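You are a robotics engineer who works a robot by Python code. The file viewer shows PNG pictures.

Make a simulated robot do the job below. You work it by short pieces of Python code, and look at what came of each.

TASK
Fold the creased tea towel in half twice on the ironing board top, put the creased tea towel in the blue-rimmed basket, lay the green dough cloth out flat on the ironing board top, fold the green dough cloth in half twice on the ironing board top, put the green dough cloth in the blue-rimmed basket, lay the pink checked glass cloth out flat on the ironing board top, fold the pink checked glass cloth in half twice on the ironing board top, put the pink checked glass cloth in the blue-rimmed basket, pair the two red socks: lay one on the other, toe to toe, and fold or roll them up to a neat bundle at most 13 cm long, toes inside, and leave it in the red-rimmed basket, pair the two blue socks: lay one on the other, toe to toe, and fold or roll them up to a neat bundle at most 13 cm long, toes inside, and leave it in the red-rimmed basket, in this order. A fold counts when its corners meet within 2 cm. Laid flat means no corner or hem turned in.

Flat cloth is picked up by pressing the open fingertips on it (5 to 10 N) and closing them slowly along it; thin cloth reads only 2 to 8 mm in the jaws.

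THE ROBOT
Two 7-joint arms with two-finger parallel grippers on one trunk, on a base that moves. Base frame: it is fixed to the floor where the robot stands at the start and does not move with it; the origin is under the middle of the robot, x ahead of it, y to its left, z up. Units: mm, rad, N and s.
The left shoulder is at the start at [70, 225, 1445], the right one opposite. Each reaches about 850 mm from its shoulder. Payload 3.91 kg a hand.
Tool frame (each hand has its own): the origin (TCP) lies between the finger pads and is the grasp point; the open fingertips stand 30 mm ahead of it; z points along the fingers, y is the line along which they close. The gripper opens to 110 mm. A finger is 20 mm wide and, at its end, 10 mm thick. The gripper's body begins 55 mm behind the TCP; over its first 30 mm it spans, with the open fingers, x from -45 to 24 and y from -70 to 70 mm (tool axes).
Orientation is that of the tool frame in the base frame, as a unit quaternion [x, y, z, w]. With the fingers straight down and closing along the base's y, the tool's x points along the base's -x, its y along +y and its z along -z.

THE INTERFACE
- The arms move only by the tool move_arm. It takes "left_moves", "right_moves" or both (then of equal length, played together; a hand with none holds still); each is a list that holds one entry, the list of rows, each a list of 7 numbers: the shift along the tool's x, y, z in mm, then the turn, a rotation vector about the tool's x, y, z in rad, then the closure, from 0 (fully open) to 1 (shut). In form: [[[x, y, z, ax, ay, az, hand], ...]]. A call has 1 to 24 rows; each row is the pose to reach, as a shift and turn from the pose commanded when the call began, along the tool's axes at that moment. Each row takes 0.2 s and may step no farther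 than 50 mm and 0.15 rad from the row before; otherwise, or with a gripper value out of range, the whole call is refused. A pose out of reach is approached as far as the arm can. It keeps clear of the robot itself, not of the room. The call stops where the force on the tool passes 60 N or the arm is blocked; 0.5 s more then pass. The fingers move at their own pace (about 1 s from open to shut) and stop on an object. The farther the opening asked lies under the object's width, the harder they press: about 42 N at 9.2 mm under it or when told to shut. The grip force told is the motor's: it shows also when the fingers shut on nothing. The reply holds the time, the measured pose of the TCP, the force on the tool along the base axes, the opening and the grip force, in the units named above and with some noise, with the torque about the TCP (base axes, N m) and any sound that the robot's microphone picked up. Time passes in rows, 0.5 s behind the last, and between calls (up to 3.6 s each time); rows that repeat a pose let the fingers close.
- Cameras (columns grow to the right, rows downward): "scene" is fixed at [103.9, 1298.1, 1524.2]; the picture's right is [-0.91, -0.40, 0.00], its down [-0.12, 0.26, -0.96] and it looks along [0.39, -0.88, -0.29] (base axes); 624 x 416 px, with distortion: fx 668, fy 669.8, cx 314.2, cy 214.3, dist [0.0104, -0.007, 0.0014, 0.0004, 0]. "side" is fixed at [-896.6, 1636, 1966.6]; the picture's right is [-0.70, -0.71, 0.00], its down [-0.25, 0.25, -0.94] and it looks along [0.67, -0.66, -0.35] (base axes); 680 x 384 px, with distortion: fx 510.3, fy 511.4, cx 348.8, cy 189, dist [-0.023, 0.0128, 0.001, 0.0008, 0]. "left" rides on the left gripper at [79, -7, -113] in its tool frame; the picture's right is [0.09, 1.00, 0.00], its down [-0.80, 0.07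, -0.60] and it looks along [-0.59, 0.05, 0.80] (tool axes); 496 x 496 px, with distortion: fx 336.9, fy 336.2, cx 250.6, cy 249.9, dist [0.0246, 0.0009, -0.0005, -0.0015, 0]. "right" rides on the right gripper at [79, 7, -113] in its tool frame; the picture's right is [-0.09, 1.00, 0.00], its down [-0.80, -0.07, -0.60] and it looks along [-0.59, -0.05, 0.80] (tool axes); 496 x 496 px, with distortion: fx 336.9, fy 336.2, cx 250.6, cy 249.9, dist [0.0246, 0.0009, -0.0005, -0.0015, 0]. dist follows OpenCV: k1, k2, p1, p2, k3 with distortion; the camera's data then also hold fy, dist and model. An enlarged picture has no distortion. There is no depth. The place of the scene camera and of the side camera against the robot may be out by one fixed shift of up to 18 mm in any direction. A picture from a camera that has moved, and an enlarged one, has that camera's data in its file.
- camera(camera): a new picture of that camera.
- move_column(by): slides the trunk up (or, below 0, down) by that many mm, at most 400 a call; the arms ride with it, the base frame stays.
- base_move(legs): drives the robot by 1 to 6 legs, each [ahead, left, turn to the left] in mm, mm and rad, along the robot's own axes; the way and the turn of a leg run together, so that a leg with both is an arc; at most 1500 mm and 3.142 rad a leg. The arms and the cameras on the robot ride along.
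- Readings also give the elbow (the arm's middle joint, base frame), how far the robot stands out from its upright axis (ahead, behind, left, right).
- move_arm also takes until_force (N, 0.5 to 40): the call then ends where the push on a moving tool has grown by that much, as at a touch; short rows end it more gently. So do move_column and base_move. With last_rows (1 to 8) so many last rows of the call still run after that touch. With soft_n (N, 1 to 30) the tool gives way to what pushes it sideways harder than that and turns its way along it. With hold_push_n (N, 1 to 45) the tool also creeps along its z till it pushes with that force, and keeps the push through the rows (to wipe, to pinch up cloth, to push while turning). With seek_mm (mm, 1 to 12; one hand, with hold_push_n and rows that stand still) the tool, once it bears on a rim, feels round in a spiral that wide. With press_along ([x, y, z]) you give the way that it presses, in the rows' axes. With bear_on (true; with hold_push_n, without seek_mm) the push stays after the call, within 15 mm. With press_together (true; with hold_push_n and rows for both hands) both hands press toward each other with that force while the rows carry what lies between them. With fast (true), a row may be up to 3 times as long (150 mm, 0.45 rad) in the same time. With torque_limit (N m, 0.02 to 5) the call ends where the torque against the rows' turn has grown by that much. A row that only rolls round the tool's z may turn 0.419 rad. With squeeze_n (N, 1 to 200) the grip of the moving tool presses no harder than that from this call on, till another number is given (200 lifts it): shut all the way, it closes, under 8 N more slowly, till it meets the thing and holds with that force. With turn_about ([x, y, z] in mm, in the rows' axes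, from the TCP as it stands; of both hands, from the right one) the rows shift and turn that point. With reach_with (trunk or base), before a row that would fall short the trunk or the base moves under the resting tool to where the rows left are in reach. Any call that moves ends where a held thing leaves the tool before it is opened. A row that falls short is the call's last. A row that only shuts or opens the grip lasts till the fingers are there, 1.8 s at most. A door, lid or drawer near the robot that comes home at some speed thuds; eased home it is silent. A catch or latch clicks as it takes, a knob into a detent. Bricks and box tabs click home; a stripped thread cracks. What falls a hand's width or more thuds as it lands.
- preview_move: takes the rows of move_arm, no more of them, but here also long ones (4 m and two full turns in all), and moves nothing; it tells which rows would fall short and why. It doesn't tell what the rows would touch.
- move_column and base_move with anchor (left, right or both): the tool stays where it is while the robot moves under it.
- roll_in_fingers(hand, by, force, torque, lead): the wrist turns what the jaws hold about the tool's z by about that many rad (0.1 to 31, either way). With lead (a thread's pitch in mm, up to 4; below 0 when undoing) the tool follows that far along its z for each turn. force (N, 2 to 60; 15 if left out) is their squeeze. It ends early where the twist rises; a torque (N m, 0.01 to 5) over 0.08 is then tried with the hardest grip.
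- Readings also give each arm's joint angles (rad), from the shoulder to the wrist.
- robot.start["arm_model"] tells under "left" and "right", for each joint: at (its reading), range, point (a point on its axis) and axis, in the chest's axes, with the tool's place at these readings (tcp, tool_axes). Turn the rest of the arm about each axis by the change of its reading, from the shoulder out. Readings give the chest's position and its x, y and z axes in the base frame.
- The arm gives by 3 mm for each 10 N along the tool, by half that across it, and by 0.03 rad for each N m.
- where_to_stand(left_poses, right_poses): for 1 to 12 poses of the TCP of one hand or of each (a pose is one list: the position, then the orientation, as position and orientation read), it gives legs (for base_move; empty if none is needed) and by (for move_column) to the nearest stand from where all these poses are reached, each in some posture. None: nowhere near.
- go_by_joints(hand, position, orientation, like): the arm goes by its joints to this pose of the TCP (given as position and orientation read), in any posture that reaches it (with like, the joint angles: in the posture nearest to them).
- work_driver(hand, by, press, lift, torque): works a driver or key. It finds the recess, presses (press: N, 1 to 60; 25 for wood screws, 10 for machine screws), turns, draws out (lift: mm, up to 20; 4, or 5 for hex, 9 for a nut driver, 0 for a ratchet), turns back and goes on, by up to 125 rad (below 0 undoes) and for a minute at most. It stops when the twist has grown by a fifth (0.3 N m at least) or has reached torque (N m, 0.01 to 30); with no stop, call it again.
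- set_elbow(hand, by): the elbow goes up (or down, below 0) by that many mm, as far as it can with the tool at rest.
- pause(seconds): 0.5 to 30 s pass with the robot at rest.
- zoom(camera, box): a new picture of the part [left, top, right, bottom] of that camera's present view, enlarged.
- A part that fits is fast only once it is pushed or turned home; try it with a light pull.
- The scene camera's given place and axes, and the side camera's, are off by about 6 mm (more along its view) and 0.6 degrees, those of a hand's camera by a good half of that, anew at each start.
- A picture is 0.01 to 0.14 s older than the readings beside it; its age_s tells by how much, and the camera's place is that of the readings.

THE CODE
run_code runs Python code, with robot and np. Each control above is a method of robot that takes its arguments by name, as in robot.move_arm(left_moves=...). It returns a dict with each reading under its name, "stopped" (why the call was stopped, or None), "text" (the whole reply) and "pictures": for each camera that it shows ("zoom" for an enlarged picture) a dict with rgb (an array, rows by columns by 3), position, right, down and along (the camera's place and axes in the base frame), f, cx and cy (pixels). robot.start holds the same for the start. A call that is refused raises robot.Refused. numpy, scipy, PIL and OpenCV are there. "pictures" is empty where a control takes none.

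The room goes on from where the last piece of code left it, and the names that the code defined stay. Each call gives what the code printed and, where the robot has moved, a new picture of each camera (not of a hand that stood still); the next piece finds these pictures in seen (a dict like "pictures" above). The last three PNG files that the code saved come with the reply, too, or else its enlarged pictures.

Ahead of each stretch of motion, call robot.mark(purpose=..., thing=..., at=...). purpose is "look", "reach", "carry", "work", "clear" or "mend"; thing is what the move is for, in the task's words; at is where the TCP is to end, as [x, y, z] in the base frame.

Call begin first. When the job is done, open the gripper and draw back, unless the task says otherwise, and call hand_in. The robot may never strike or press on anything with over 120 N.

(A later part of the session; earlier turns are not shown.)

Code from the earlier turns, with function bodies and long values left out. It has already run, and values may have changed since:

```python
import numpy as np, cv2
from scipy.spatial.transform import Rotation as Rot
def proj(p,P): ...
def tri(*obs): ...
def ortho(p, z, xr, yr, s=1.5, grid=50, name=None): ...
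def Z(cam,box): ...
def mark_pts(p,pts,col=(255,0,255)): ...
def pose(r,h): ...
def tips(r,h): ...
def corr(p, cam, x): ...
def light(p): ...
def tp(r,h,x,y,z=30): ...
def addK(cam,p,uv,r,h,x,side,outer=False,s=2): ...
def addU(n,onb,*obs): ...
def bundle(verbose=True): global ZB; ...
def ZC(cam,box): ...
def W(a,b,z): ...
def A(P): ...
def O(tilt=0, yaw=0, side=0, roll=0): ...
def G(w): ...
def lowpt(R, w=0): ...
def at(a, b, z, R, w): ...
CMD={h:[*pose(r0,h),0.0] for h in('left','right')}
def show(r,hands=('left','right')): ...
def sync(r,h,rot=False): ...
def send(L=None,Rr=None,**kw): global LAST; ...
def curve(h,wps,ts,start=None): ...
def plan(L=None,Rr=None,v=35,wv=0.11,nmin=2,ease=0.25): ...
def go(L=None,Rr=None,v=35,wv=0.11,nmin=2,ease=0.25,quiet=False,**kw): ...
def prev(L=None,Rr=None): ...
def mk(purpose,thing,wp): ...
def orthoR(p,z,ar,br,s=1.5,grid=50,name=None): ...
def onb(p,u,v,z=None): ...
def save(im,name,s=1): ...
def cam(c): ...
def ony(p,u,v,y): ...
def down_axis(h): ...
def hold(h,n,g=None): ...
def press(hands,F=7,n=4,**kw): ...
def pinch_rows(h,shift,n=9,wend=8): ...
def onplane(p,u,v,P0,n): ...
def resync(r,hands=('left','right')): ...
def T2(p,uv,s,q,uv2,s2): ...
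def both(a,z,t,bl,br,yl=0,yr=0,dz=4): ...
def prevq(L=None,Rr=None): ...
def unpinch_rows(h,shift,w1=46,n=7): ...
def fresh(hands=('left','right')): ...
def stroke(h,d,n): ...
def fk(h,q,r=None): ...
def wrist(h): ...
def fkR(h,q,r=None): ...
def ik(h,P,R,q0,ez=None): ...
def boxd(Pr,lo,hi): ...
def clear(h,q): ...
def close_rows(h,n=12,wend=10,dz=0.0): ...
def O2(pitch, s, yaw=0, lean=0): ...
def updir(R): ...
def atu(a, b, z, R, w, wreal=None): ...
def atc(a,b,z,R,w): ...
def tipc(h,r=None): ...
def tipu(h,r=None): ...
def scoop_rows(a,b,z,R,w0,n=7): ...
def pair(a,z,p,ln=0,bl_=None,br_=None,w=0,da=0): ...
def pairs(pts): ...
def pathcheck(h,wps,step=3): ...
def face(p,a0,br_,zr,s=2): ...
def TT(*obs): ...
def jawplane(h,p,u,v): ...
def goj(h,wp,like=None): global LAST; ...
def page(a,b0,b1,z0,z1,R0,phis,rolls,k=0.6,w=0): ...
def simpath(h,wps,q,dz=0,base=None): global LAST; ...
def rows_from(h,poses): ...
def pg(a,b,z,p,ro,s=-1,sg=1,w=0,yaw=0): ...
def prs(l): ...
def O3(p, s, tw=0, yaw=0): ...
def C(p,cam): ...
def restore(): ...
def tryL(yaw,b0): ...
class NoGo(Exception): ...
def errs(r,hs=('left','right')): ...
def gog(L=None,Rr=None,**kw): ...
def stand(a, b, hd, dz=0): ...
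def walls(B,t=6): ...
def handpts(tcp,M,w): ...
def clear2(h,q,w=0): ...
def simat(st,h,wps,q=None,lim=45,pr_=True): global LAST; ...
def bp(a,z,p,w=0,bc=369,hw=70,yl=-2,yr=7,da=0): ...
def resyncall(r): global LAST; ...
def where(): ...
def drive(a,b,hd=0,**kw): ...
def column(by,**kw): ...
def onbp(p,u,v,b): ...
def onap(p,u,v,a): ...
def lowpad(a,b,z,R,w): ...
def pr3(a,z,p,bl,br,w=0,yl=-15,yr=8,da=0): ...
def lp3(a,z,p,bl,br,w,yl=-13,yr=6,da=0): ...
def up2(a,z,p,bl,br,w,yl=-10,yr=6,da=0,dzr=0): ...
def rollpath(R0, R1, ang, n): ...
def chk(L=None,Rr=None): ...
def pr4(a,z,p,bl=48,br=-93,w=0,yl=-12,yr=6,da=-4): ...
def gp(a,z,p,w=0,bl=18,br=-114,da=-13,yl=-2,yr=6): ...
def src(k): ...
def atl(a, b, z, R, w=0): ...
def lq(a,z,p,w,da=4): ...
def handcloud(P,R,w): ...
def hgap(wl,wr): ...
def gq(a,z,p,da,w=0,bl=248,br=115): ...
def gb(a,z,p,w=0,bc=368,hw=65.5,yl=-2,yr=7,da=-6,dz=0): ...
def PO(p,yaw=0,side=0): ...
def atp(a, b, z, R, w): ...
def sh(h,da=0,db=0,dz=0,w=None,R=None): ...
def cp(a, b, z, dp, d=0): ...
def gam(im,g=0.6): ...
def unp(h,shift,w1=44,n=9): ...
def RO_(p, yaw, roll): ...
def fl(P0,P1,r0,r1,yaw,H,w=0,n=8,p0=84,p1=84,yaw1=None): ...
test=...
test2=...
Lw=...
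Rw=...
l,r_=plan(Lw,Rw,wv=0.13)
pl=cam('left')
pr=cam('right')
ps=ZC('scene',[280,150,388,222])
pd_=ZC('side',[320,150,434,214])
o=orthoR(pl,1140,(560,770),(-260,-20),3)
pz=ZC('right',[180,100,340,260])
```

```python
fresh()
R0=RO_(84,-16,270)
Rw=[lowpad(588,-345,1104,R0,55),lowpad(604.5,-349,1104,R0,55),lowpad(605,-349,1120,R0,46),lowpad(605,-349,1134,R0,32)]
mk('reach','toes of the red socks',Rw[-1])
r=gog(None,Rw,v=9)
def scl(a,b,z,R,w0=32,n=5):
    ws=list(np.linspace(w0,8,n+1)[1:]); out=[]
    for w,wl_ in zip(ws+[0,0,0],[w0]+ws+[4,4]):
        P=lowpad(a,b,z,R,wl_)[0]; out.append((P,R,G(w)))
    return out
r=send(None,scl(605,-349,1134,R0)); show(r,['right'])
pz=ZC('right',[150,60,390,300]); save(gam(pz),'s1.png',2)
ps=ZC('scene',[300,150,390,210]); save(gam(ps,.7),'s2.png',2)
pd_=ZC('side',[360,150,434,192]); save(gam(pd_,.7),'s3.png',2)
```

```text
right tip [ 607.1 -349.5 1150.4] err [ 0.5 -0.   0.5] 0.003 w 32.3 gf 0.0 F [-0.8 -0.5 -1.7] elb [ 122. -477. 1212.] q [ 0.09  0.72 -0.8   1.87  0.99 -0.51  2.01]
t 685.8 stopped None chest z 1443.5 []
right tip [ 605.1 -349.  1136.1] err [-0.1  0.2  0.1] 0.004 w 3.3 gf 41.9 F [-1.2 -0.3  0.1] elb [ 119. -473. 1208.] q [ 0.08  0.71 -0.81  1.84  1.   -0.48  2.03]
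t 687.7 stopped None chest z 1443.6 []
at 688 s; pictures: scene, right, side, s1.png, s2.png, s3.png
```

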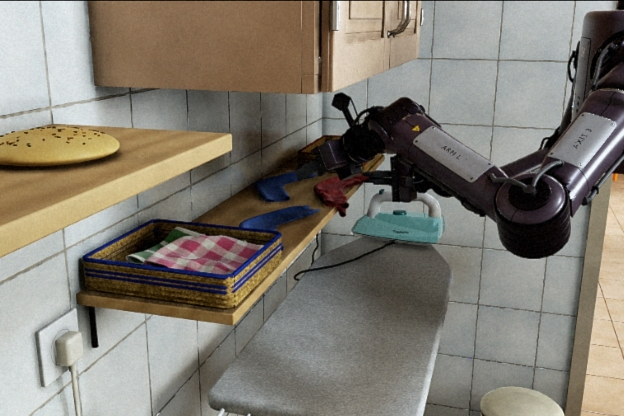

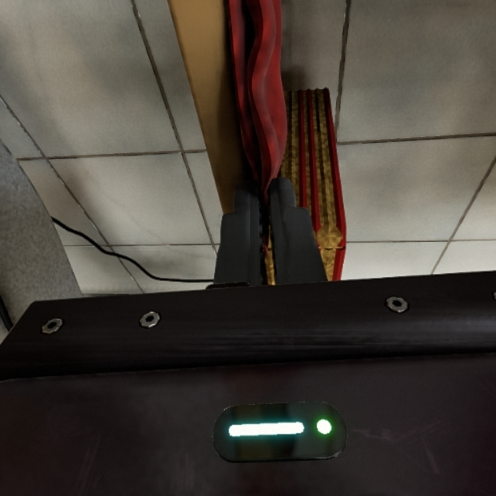

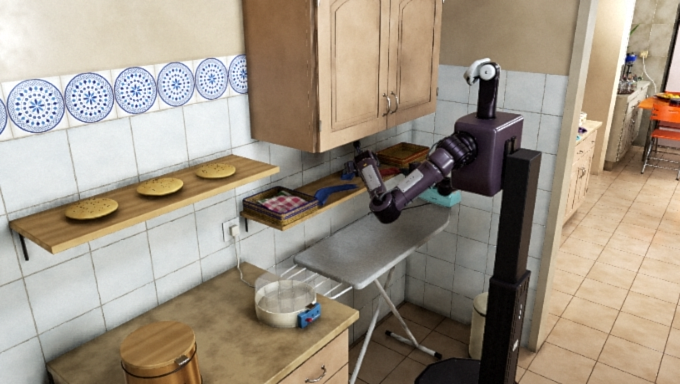

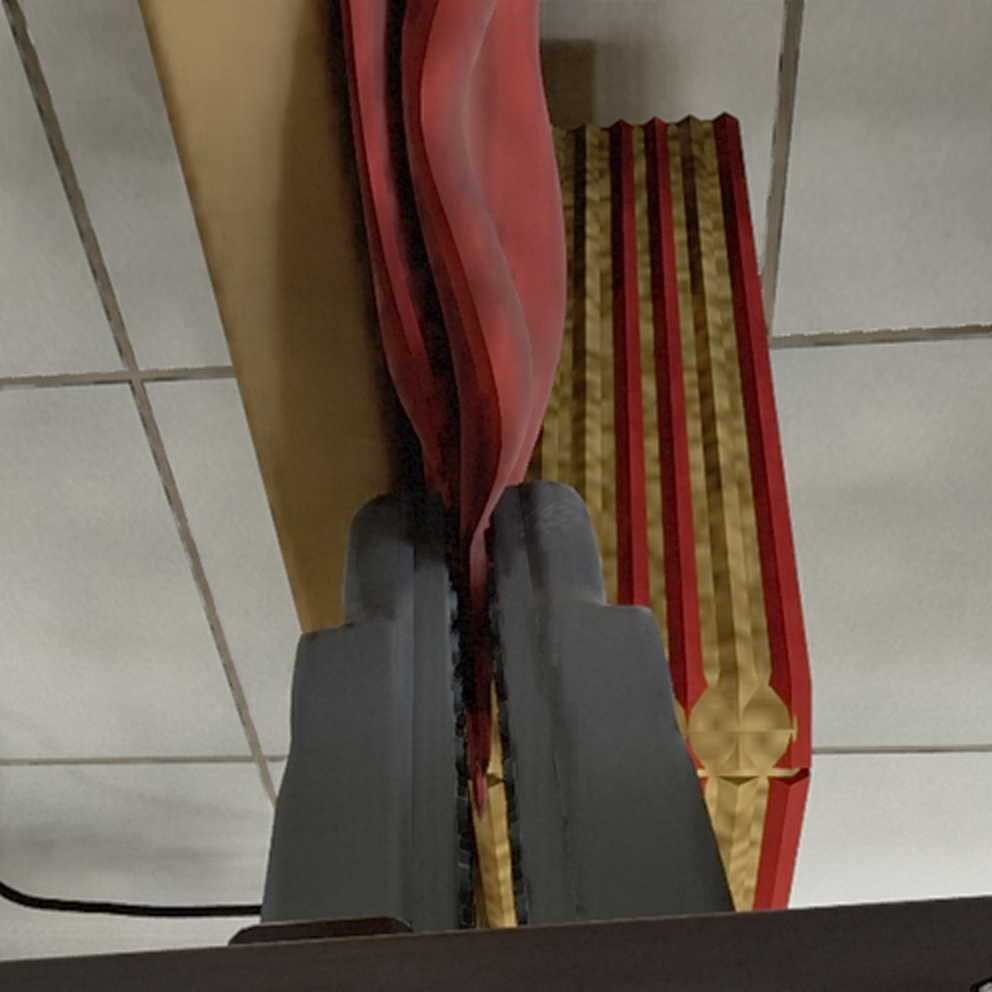

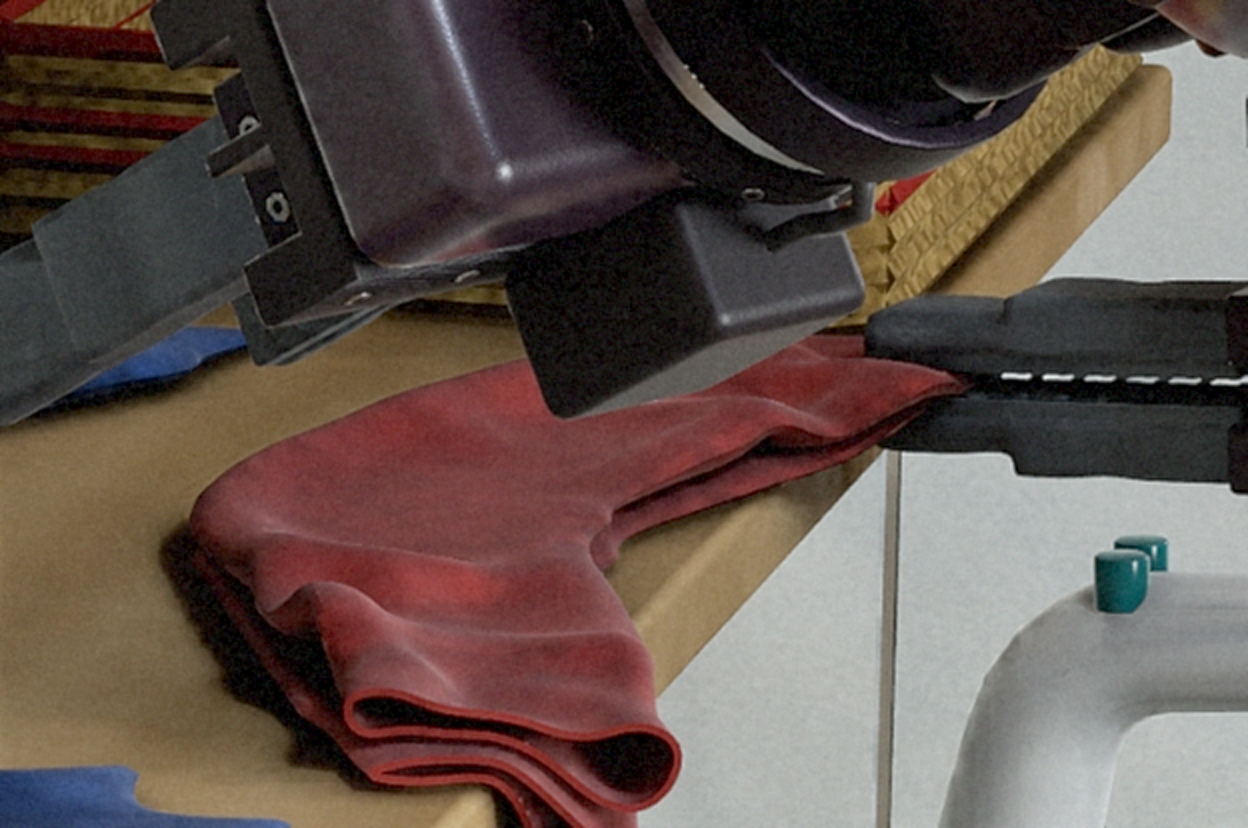

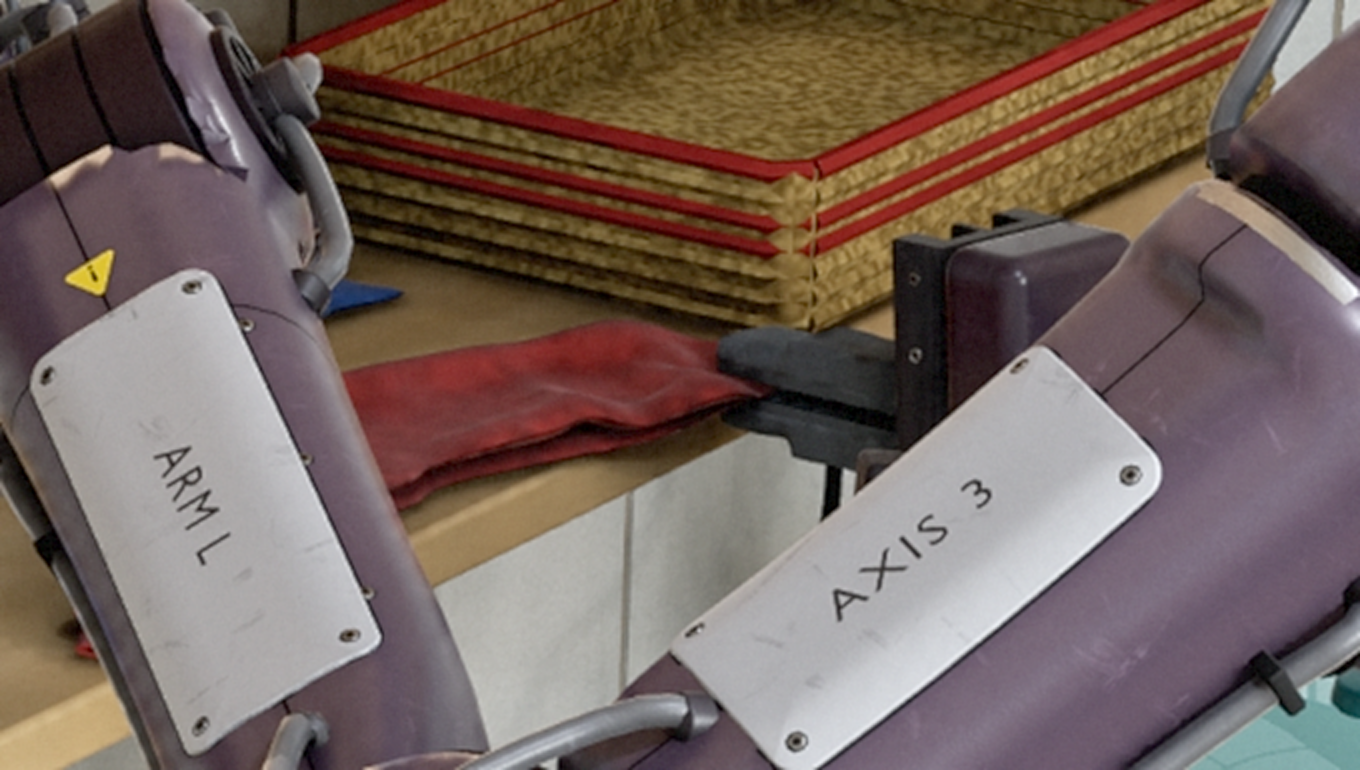

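```python
Rw=fl((605,-349,1136),(646,-197,1166),270,90,-16,54,n=10,yaw1=-14)
Rw[0]=atc(604,-346,1155,RO_(84,-16,256),0)
print(prevq(None,Rw)); simat(None,'right',Rw[::2]+Rw[-1:]); print([hgap(CMD['left'],x) for x in Rw])
mk('work','red socks: fold the toes in',Rw[-1])
r=gog(None,Rw,v=16,wv=0.13)
pl=cam('left'); pr=cam('right')
save(gam(np.hstack([pl['rgb'],pr['rgb']])),'s1.png',1.5)
ps=ZC('scene',[290,155,380,215]); save(gam(ps,.7),'s2.png',2)
o=orthoR(pl,1150,(560,770),(-300,-40),3); save(gam(o),'s3.png')
```

```text
ok
   r 0.0 [0.13, 0.74, -0.84, 1.88, 1.01, -0.54, 1.77] el [128.0, -481.0, 1215.0] wr [394.0, -286.0, 1178.0] {'shelf': 13, 'rb': 43}
   r 0.0 [0.28, 0.73, -0.97, 1.91, 1.1, -0.65, 1.0] el [161.0, -478.0, 1221.0] wr [403.0, -259.0, 1209.0] {'shelf': 40}
   r 0.0 [0.43, 0.63, -1.1, 1.88, 1.21, -0.72, 0.27] el [199.0, -453.0, 1218.0] wr [414.0, -216.0, 1228.0] {}
   r 0.0 [0.56, 0.52, -1.24, 1.77, 1.3, -0.77, -0.39] el [234.0, -422.0, 1218.0] wr [426.0, -174.0, 1226.0] {}
   r 0.0 [0.64, 0.45, -1.38, 1.65, 1.35, -0.79, -0.94] el [256.0, -403.0, 1223.0] wr [433.0, -148.0, 1205.0] {'shelf': 36}
   r 0.0 [0.67, 0.44, -1.44, 1.59, 1.36, -0.81, -1.19] el [262.0, -400.0, 1226.0] wr [434.0, -144.0, 1189.0] {'shelf': 22}
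[226, 233, 224, 202, 173, 144, 129, 128, 135, 126]
right tip [ 645.8 -196.7 1165.5] err [-0.2  0.3 -0.5] 0.001 w 3.3 gf 42.2 F [ 0.2  0.2 -0.6] elb [ 226. -386. 1195.] q [ 0.49  0.39 -1.21  1.64  1.27 -0.66 -1.31]
t 694.8 stopped None chest z 1443.1 []
at 695 s; pictures: scene, right, side, s1.png, s2.png, s3.png
```

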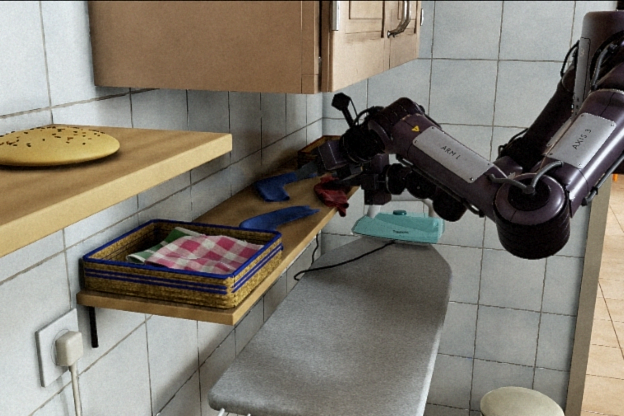

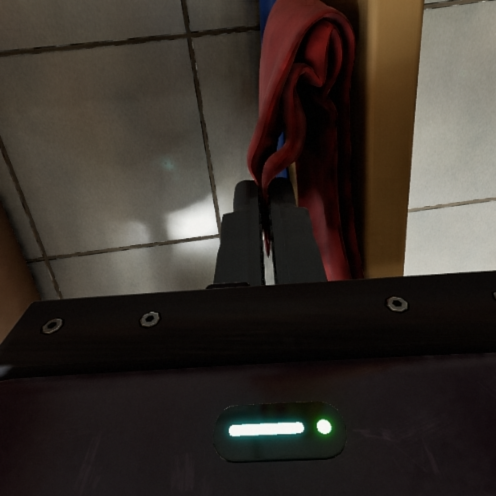

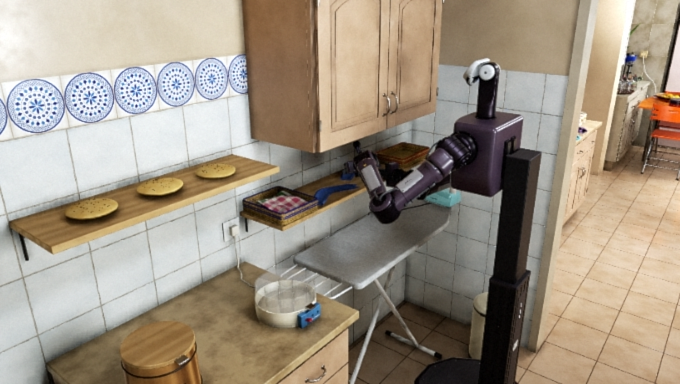

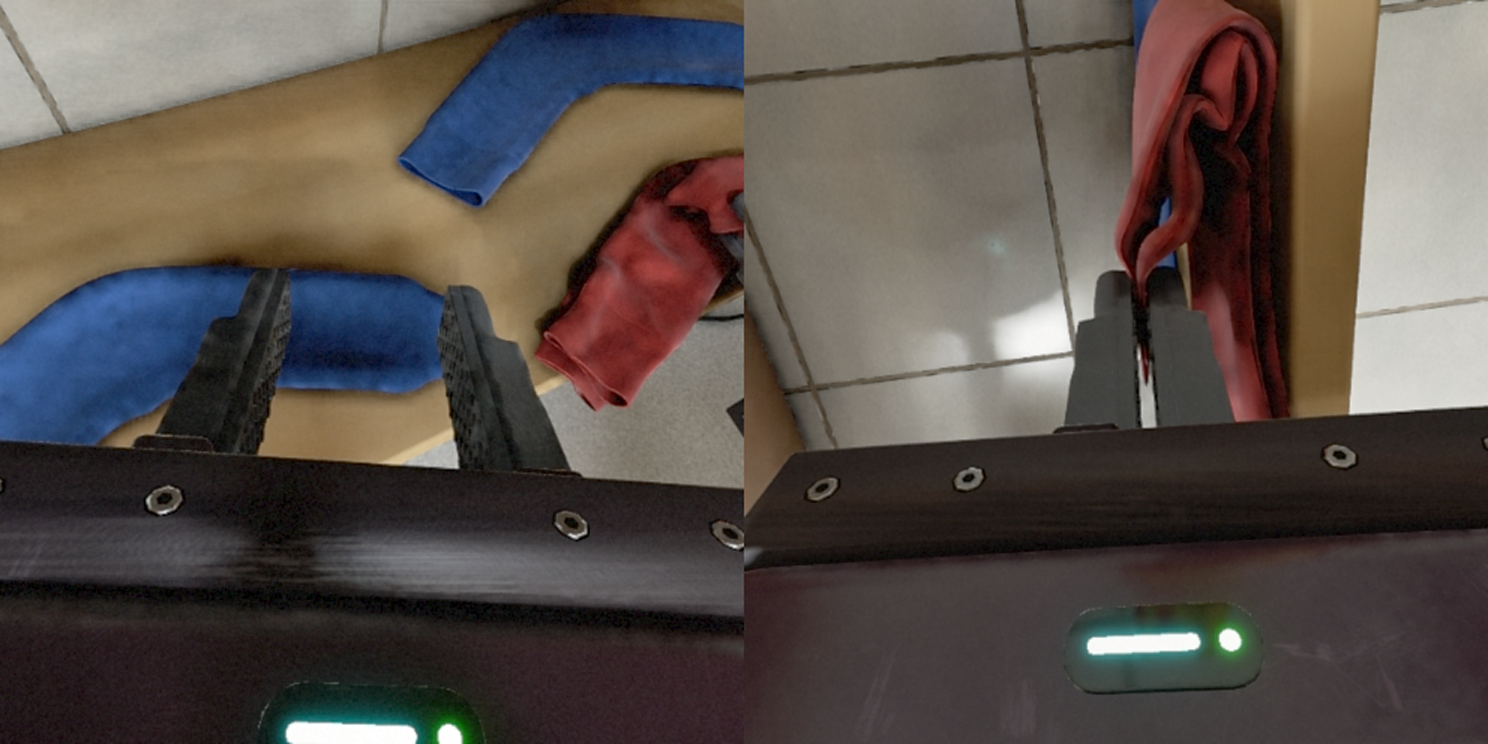

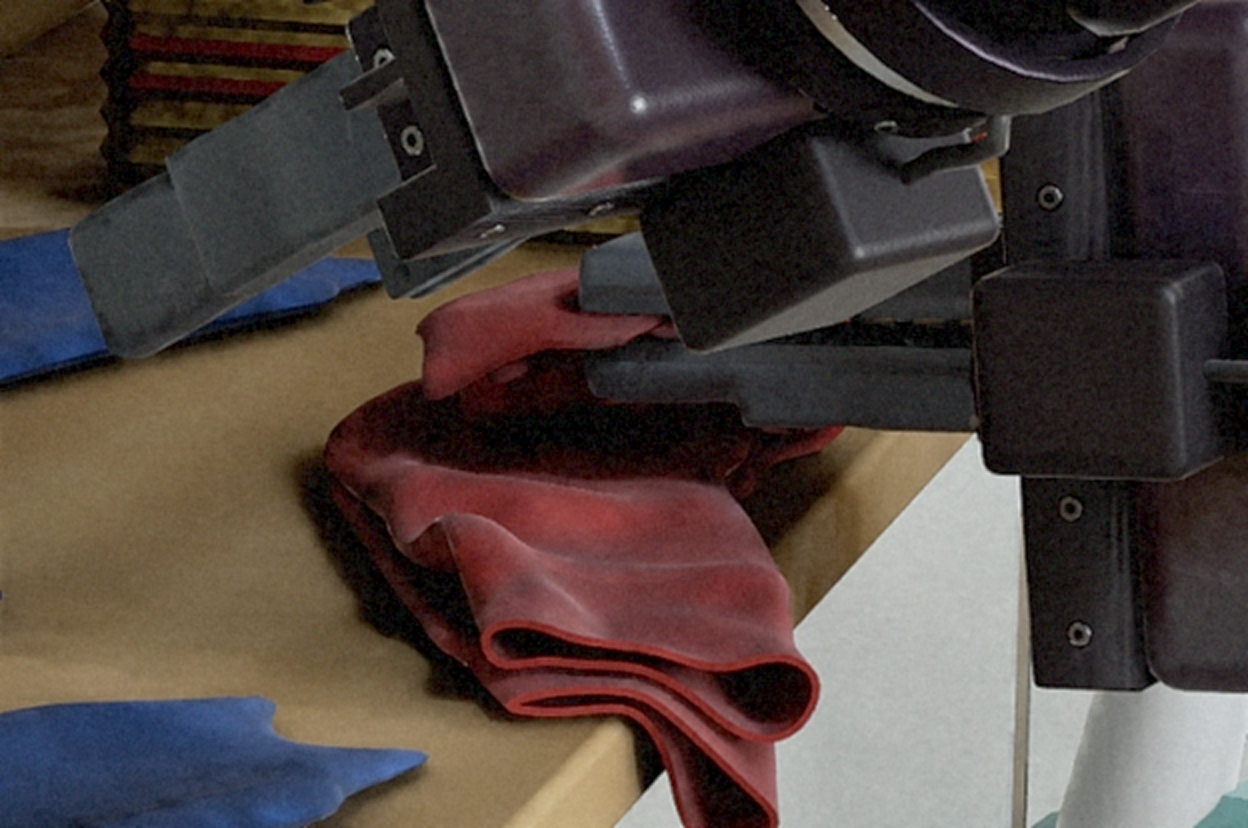

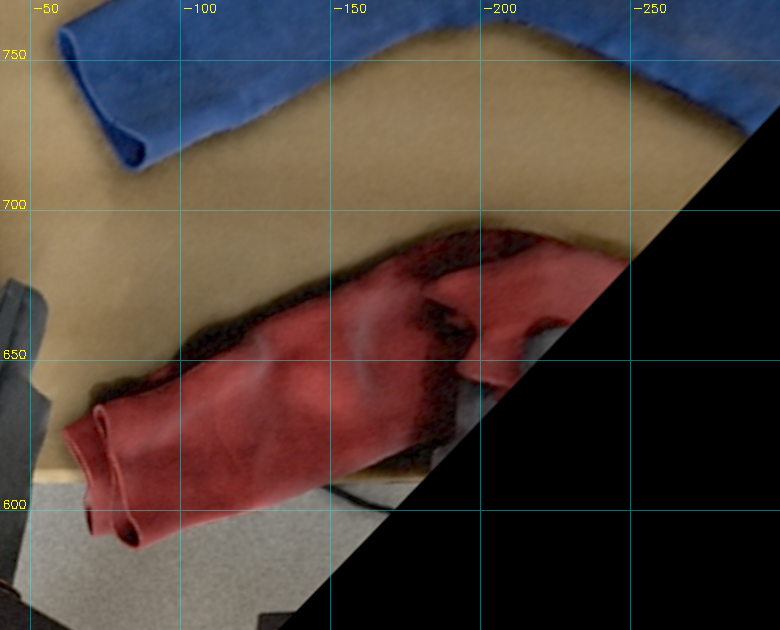

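```python
for a_ in(606,612,620): print(a_,'apex front',onap(pr,320,1,a_),'inner loop',onap(pr,325,22,a_))
print('ear',TT((ps,430/2,398/2),(pl,663/1.5,203/1.5)))
pz=ZC('right',[220,0,420,200]); save(gam(pz),'s1.png',2)
pd_=ZC('side',[350,155,424,197]); save(gam(pd_,.7),'s2.png',2)
```

```text
606 apex front [ 606.  -263.2 1147.9] inner loop [ 606.  -258.  1146.5]
612 apex front [ 612.  -264.6 1146.2] inner loop [ 612.  -259.1 1144.8]
620 apex front [ 620.  -266.4 1144. ] inner loop [ 620.  -260.5 1142.5]
ear (array([ 670.6, -173.7, 1155.7]), [0.0, 0.0])
at 695 s; pictures: s1.png, s2.png
```

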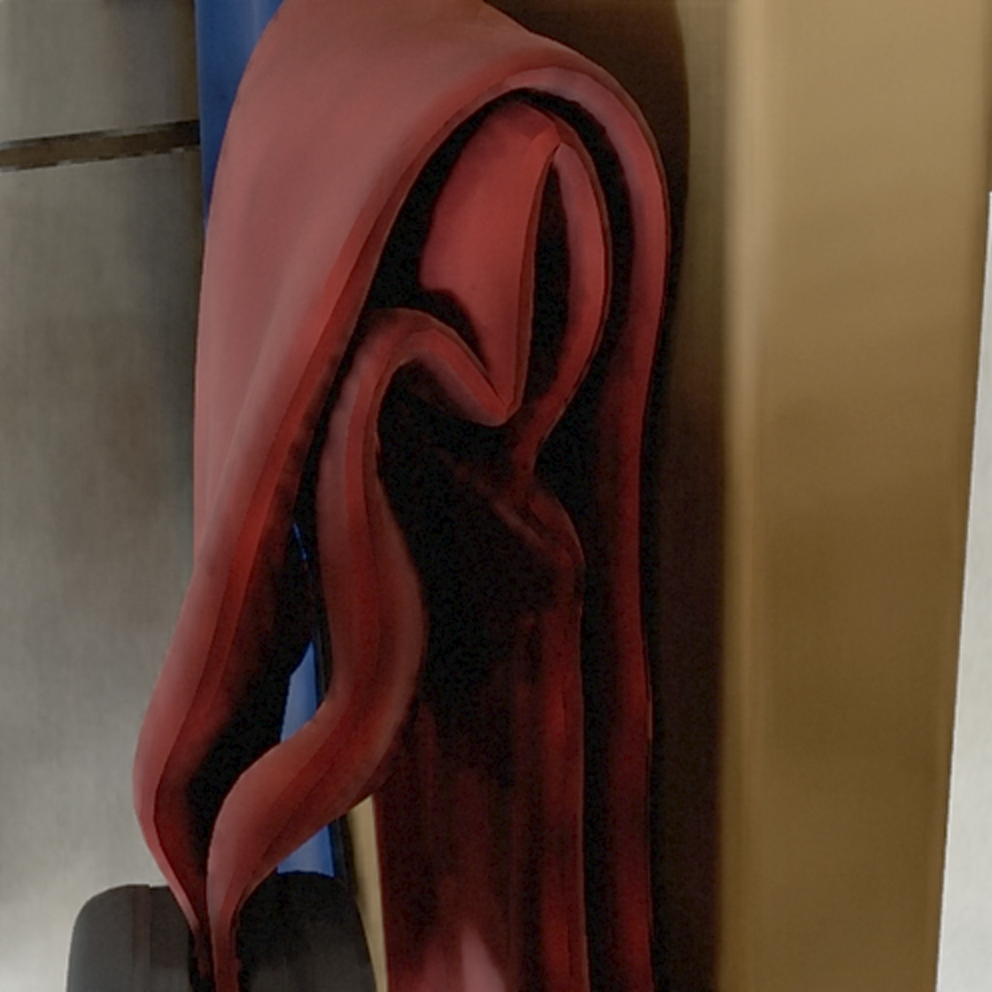

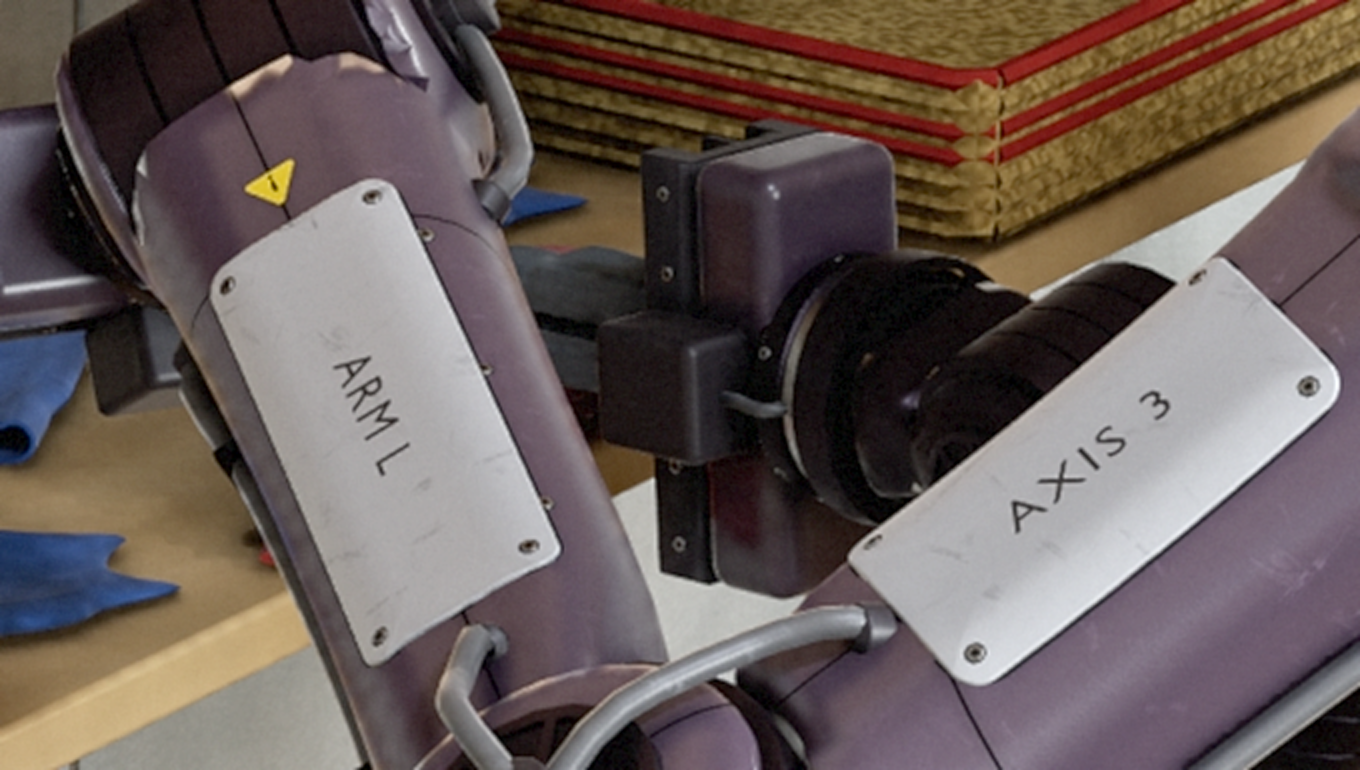

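```python
R1=RO_(82,-14,90); R2=RO_(84,9,90)
Rw=[lowpad(645,-197,1158,R1,3)[:2]+(1.0,)]
mk('clear','toes of the red socks',lowpad(590,-183,1160,R1,24))
r=gog(None,Rw,v=5,quiet=True)
r=send(None,[(lowpad(645,-197,1158,R1,w0)[0],R1,G(w1)) for w0,w1 in((3,14),(8,22),(16,22),(22,22))])
Rw=[lowpad(622,-191,1159,R1,22),lowpad(598,-185,1161,R1,24)]
r=gog(None,Rw,v=10,quiet=True)
Rw=[lowpad(574,-160,1135,RO_(83,-4,90),48),lowpad(570,-120,1098,RO_(84,6,90),68),lowpad(574,-111,1092,R2,70)]
mk('reach','cuffs of the red socks',Rw[-1]); print([hgap(CMD['left'],x) for x in Rw])
r=gog(None,Rw,v=25)
pl=cam('left'); pr=cam('right')
save(gam(np.hstack([pl['rgb'],pr['rgb']])),'s1.png',1.5)
ps=ZC('scene',[290,160,380,220]); save(gam(ps,.7),'s2.png',2)
pz=ZC('right',[160,0,420,260]); save(gam(pz),'s3.png',2)
```

```text
[119, 100, 96]
right tip [ 578.3 -110.3 1127.5] err [0.7 0.1 0.9] 0.006 w 70.4 gf 0.1 F [-2.  -1.1 -1.1] elb [ 160. -416. 1181.] q [ 0.24  0.5  -1.16  1.82  0.9  -0.39 -1.22]
t 701.6 stopped None chest z 1443.3 []
at 702 s; pictures: scene, right, side, s1.png, s2.png, s3.png
```

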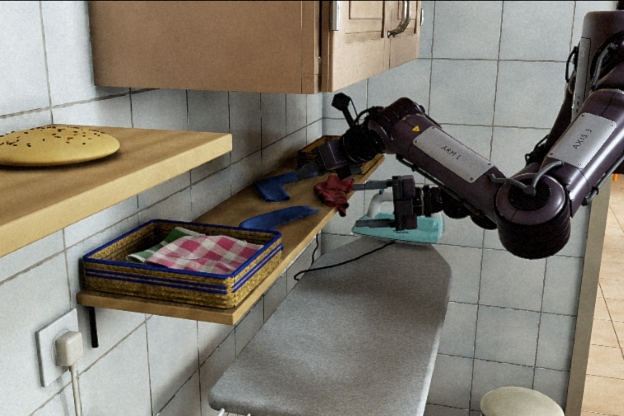

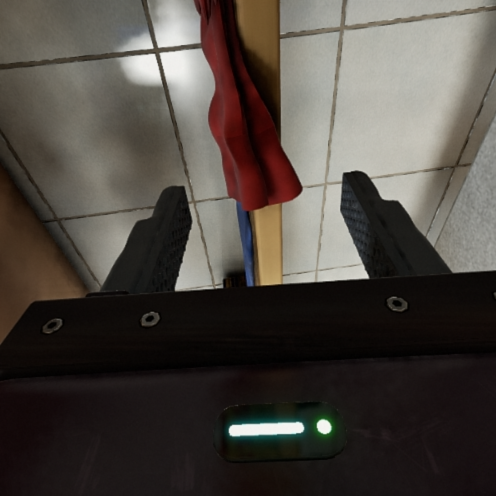

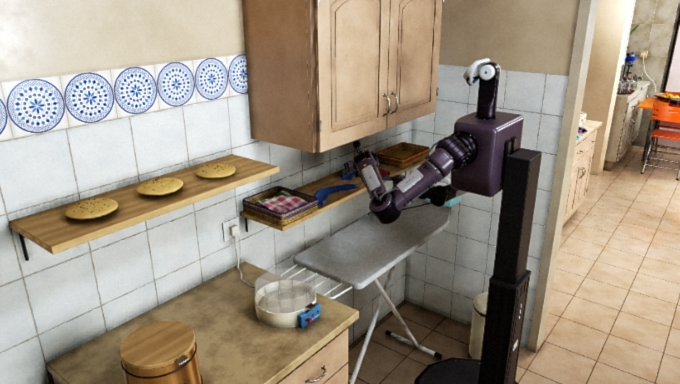

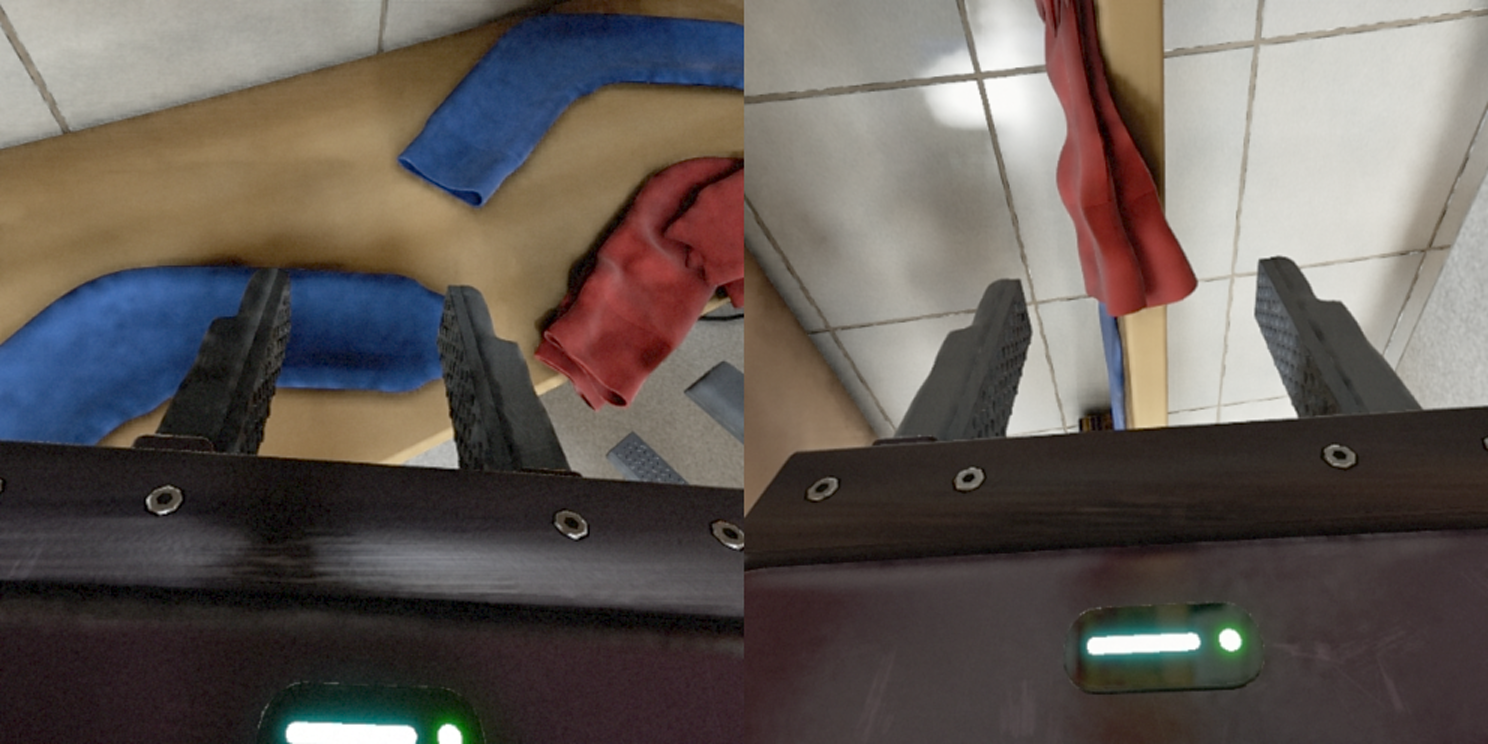

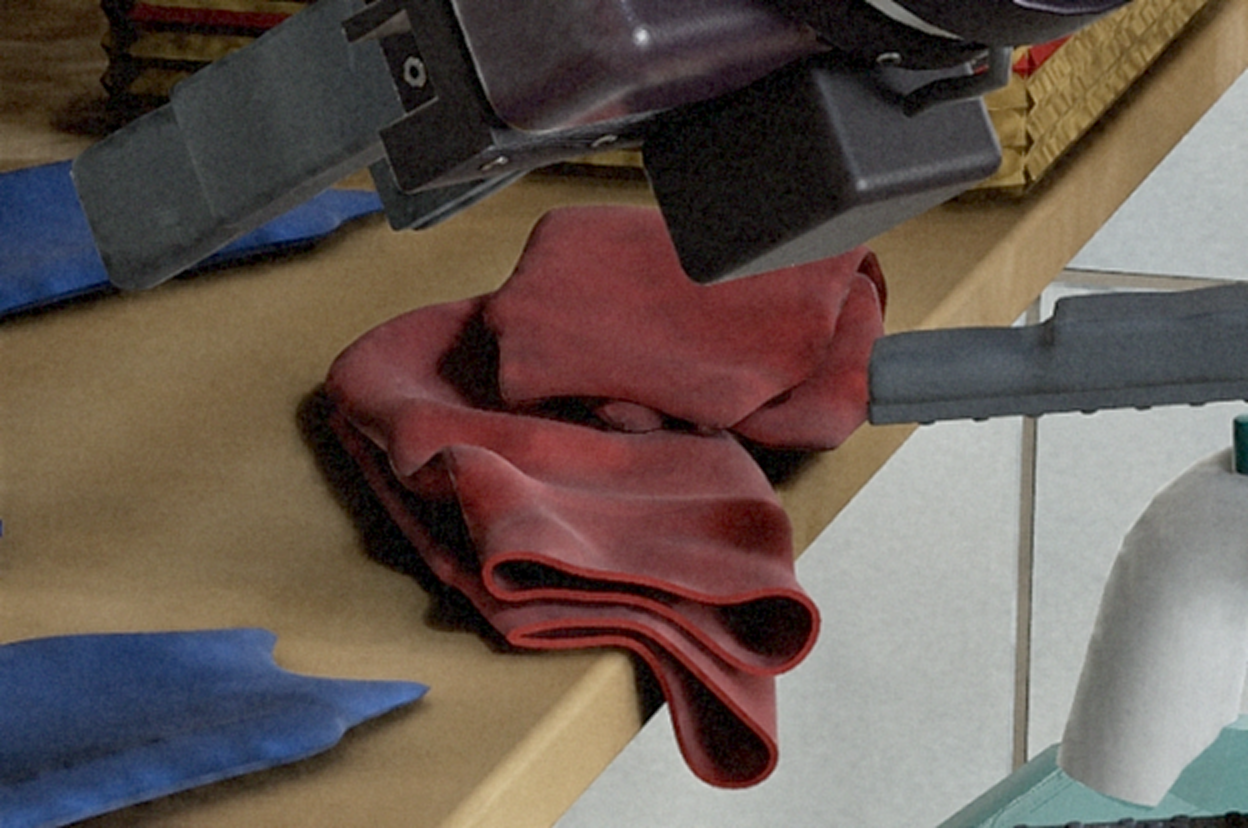

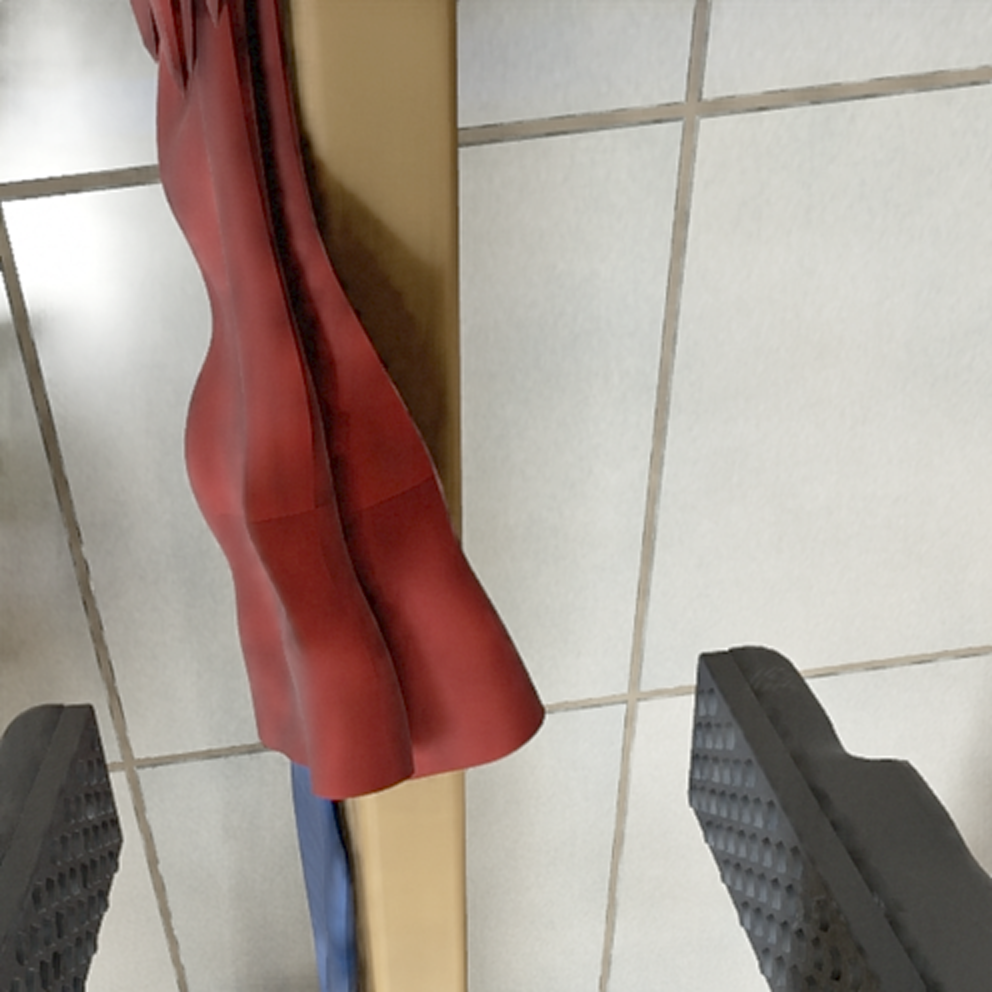

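```python
print('outer ear',TT((ps,505/2,403/2),(pl,664/1.5,233/1.5)),'inner ear',TT((ps,722/2,428/2),(pl,706/1.5,284/1.5)))
print('inner sock front',onb(ps,835/2,447/2,1138),onb(pl,738/1.5,305/1.5,1138),onbp(ps,835/2,447/2,-205),onbp(ps,885/2,290/2,-265))
print('cuff low',TT((ps,750/2,783/2),(pz,545/2,712/2),(pl,598/1.5,411/1.5)),'cuff up',TT((ps,818/2,625/2),(pz,365/2,795/2),(pl,628/1.5,402/1.5)))
o=orthoR(pl,1146,(560,770),(-300,-40),3); save(gam(o),'s1.png')
pz2=ZC('left',[340,90,496,290]); save(gam(pz2),'s2.png',2)
```

```text
outer ear (array([ 658.3, -173.7, 1144.1]), [0.6, 0.6]) inner ear (array([ 622.3, -175.1, 1142. ]), [1.3, 1.3])
inner sock front [ 603.8 -184.3 1138. ] [ 606.6 -186.2 1138. ] [ 608.3 -205.  1132.5] [ 613.3 -265.  1145.5]
cuff low (array([ 595.8, -101.3, 1104.7]), [2.1, 0.4, 2.2]) cuff up (array([ 587.7,  -99.1, 1132. ]), [0.8, 1.0, 1.7])
at 702 s; pictures: s1.png, s2.png
```

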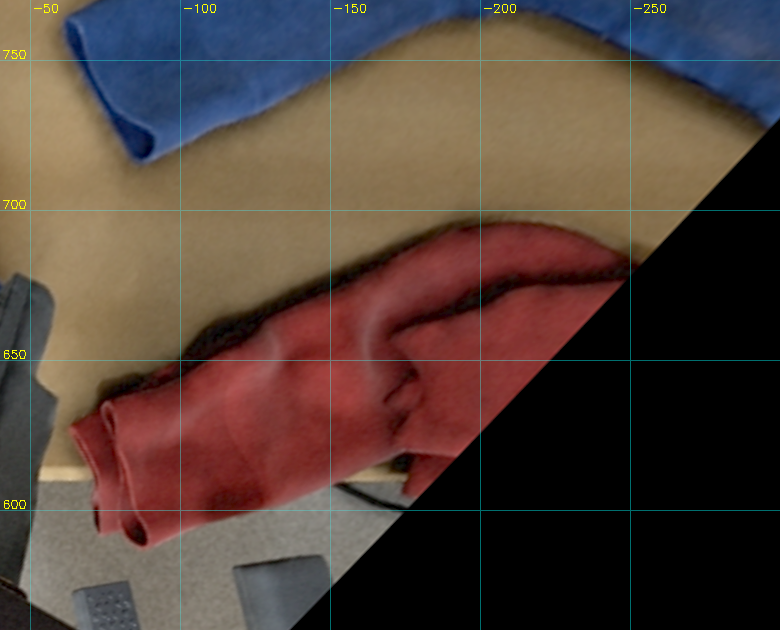

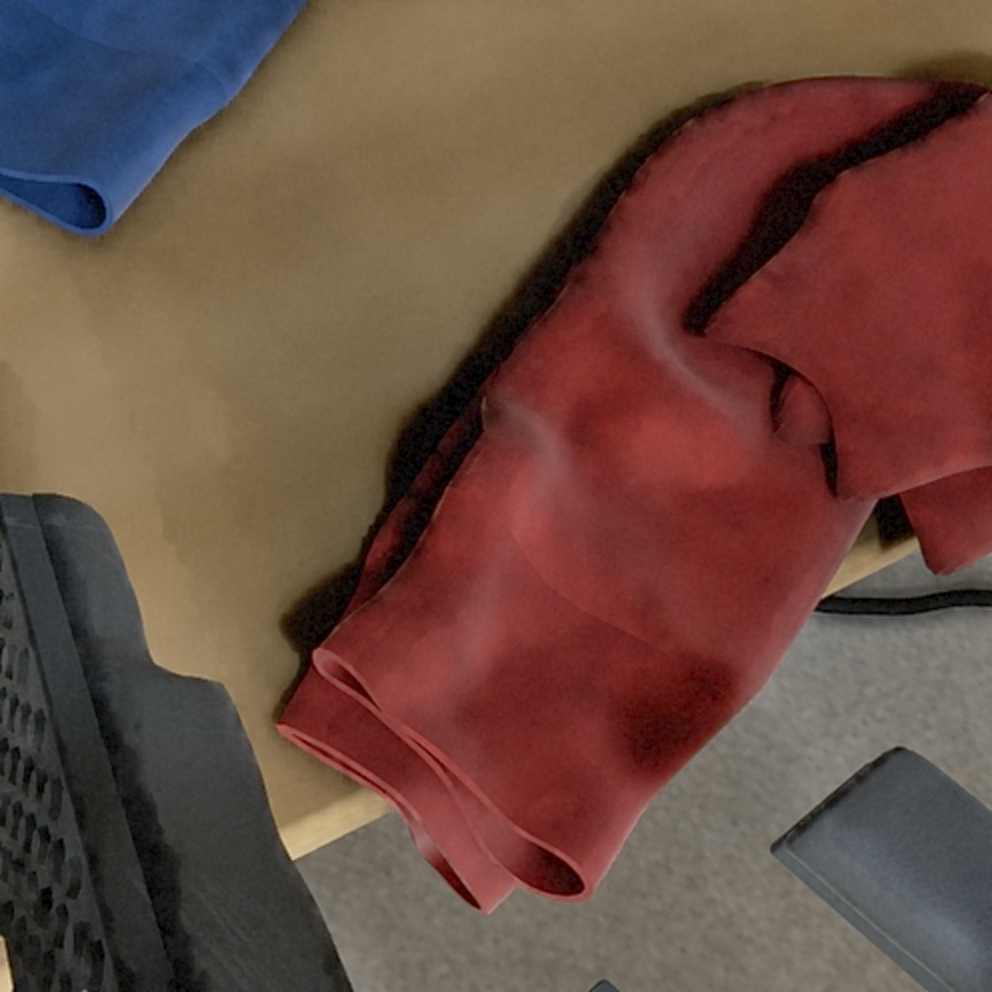

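```python
fresh(['right'])
R3=RO_(68,0,90)
Rw=[atu(580,-160,1148,RO_(76,4,90),70),atu(588,-197,1132,R3,70),atu(602,-199,1131,R3,70)]
Rw2=[atu(608,-199,1134,R3,70),atu(616,-199,1136,R3,70),atu(622,-199,1138.5,R3,70)]
print(prevq(None,Rw+Rw2)); simat(None,'right',Rw+Rw2)
mk('mend','toe of the inner red sock',Rw2[-1])
r=gog(None,Rw,v=20,quiet=True)
r=gog(None,Rw2,v=4)
pl=cam('left'); pr=cam('right')
pz=ZC('right',[60,0,320,260]); save(gam(pz),'s3.png',2)
ps=ZC('scene',[290,160,380,220]); save(gam(ps,.7),'s2.png',2)
pz2=ZC('left',[340,90,496,290]); save(gam(pz2),'s1.png',1.5)
```

```text
ok
   r 0.0 [0.21, 0.58, -1.09, 1.91, 0.89, -0.56, -1.21] el [149.0, -439.0, 1191.0] wr [359.0, -175.0, 1167.0] {'shelf': 34}
   r 0.0 [0.2, 0.63, -1.01, 1.94, 0.8, -0.74, -1.14] el [145.0, -453.0, 1199.0] wr [371.0, -197.0, 1182.0] {'shelf': 21}
   r 0.0 [0.22, 0.62, -0.98, 1.91, 0.75, -0.74, -1.11] el [151.0, -451.0, 1199.0] wr [385.0, -199.0, 1181.0] {'shelf': 9}
   r 0.0 [0.23, 0.62, -0.97, 1.9, 0.73, -0.75, -1.1] el [154.0, -450.0, 1199.0] wr [391.0, -199.0, 1184.0] {'shelf': 4}
   r 0.0 [0.24, 0.61, -0.96, 1.88, 0.7, -0.75, -1.08] el [158.0, -448.0, 1199.0] wr [399.0, -199.0, 1186.0] {'shelf': 4}
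   r 0.0 [0.26, 0.61, -0.95, 1.87, 0.68, -0.76, -1.07] el [162.0, -446.0, 1199.0] wr [405.0, -199.0, 1188.0] {'shelf': 7}
right tip [ 608.1 -199.2 1105. ] err [-0.8 -0.1 -1.1] 0.004 w 70.4 gf 0.0 F [-1.3 -0.9 -1.8] elb [ 161. -449. 1200.] q [ 0.26  0.62 -0.97  1.88  0.7  -0.76 -1.08]
t 705.7 stopped None chest z 1442.9 []
at 706 s; pictures: scene, right, side, s3.png, s2.png, s1.png
```

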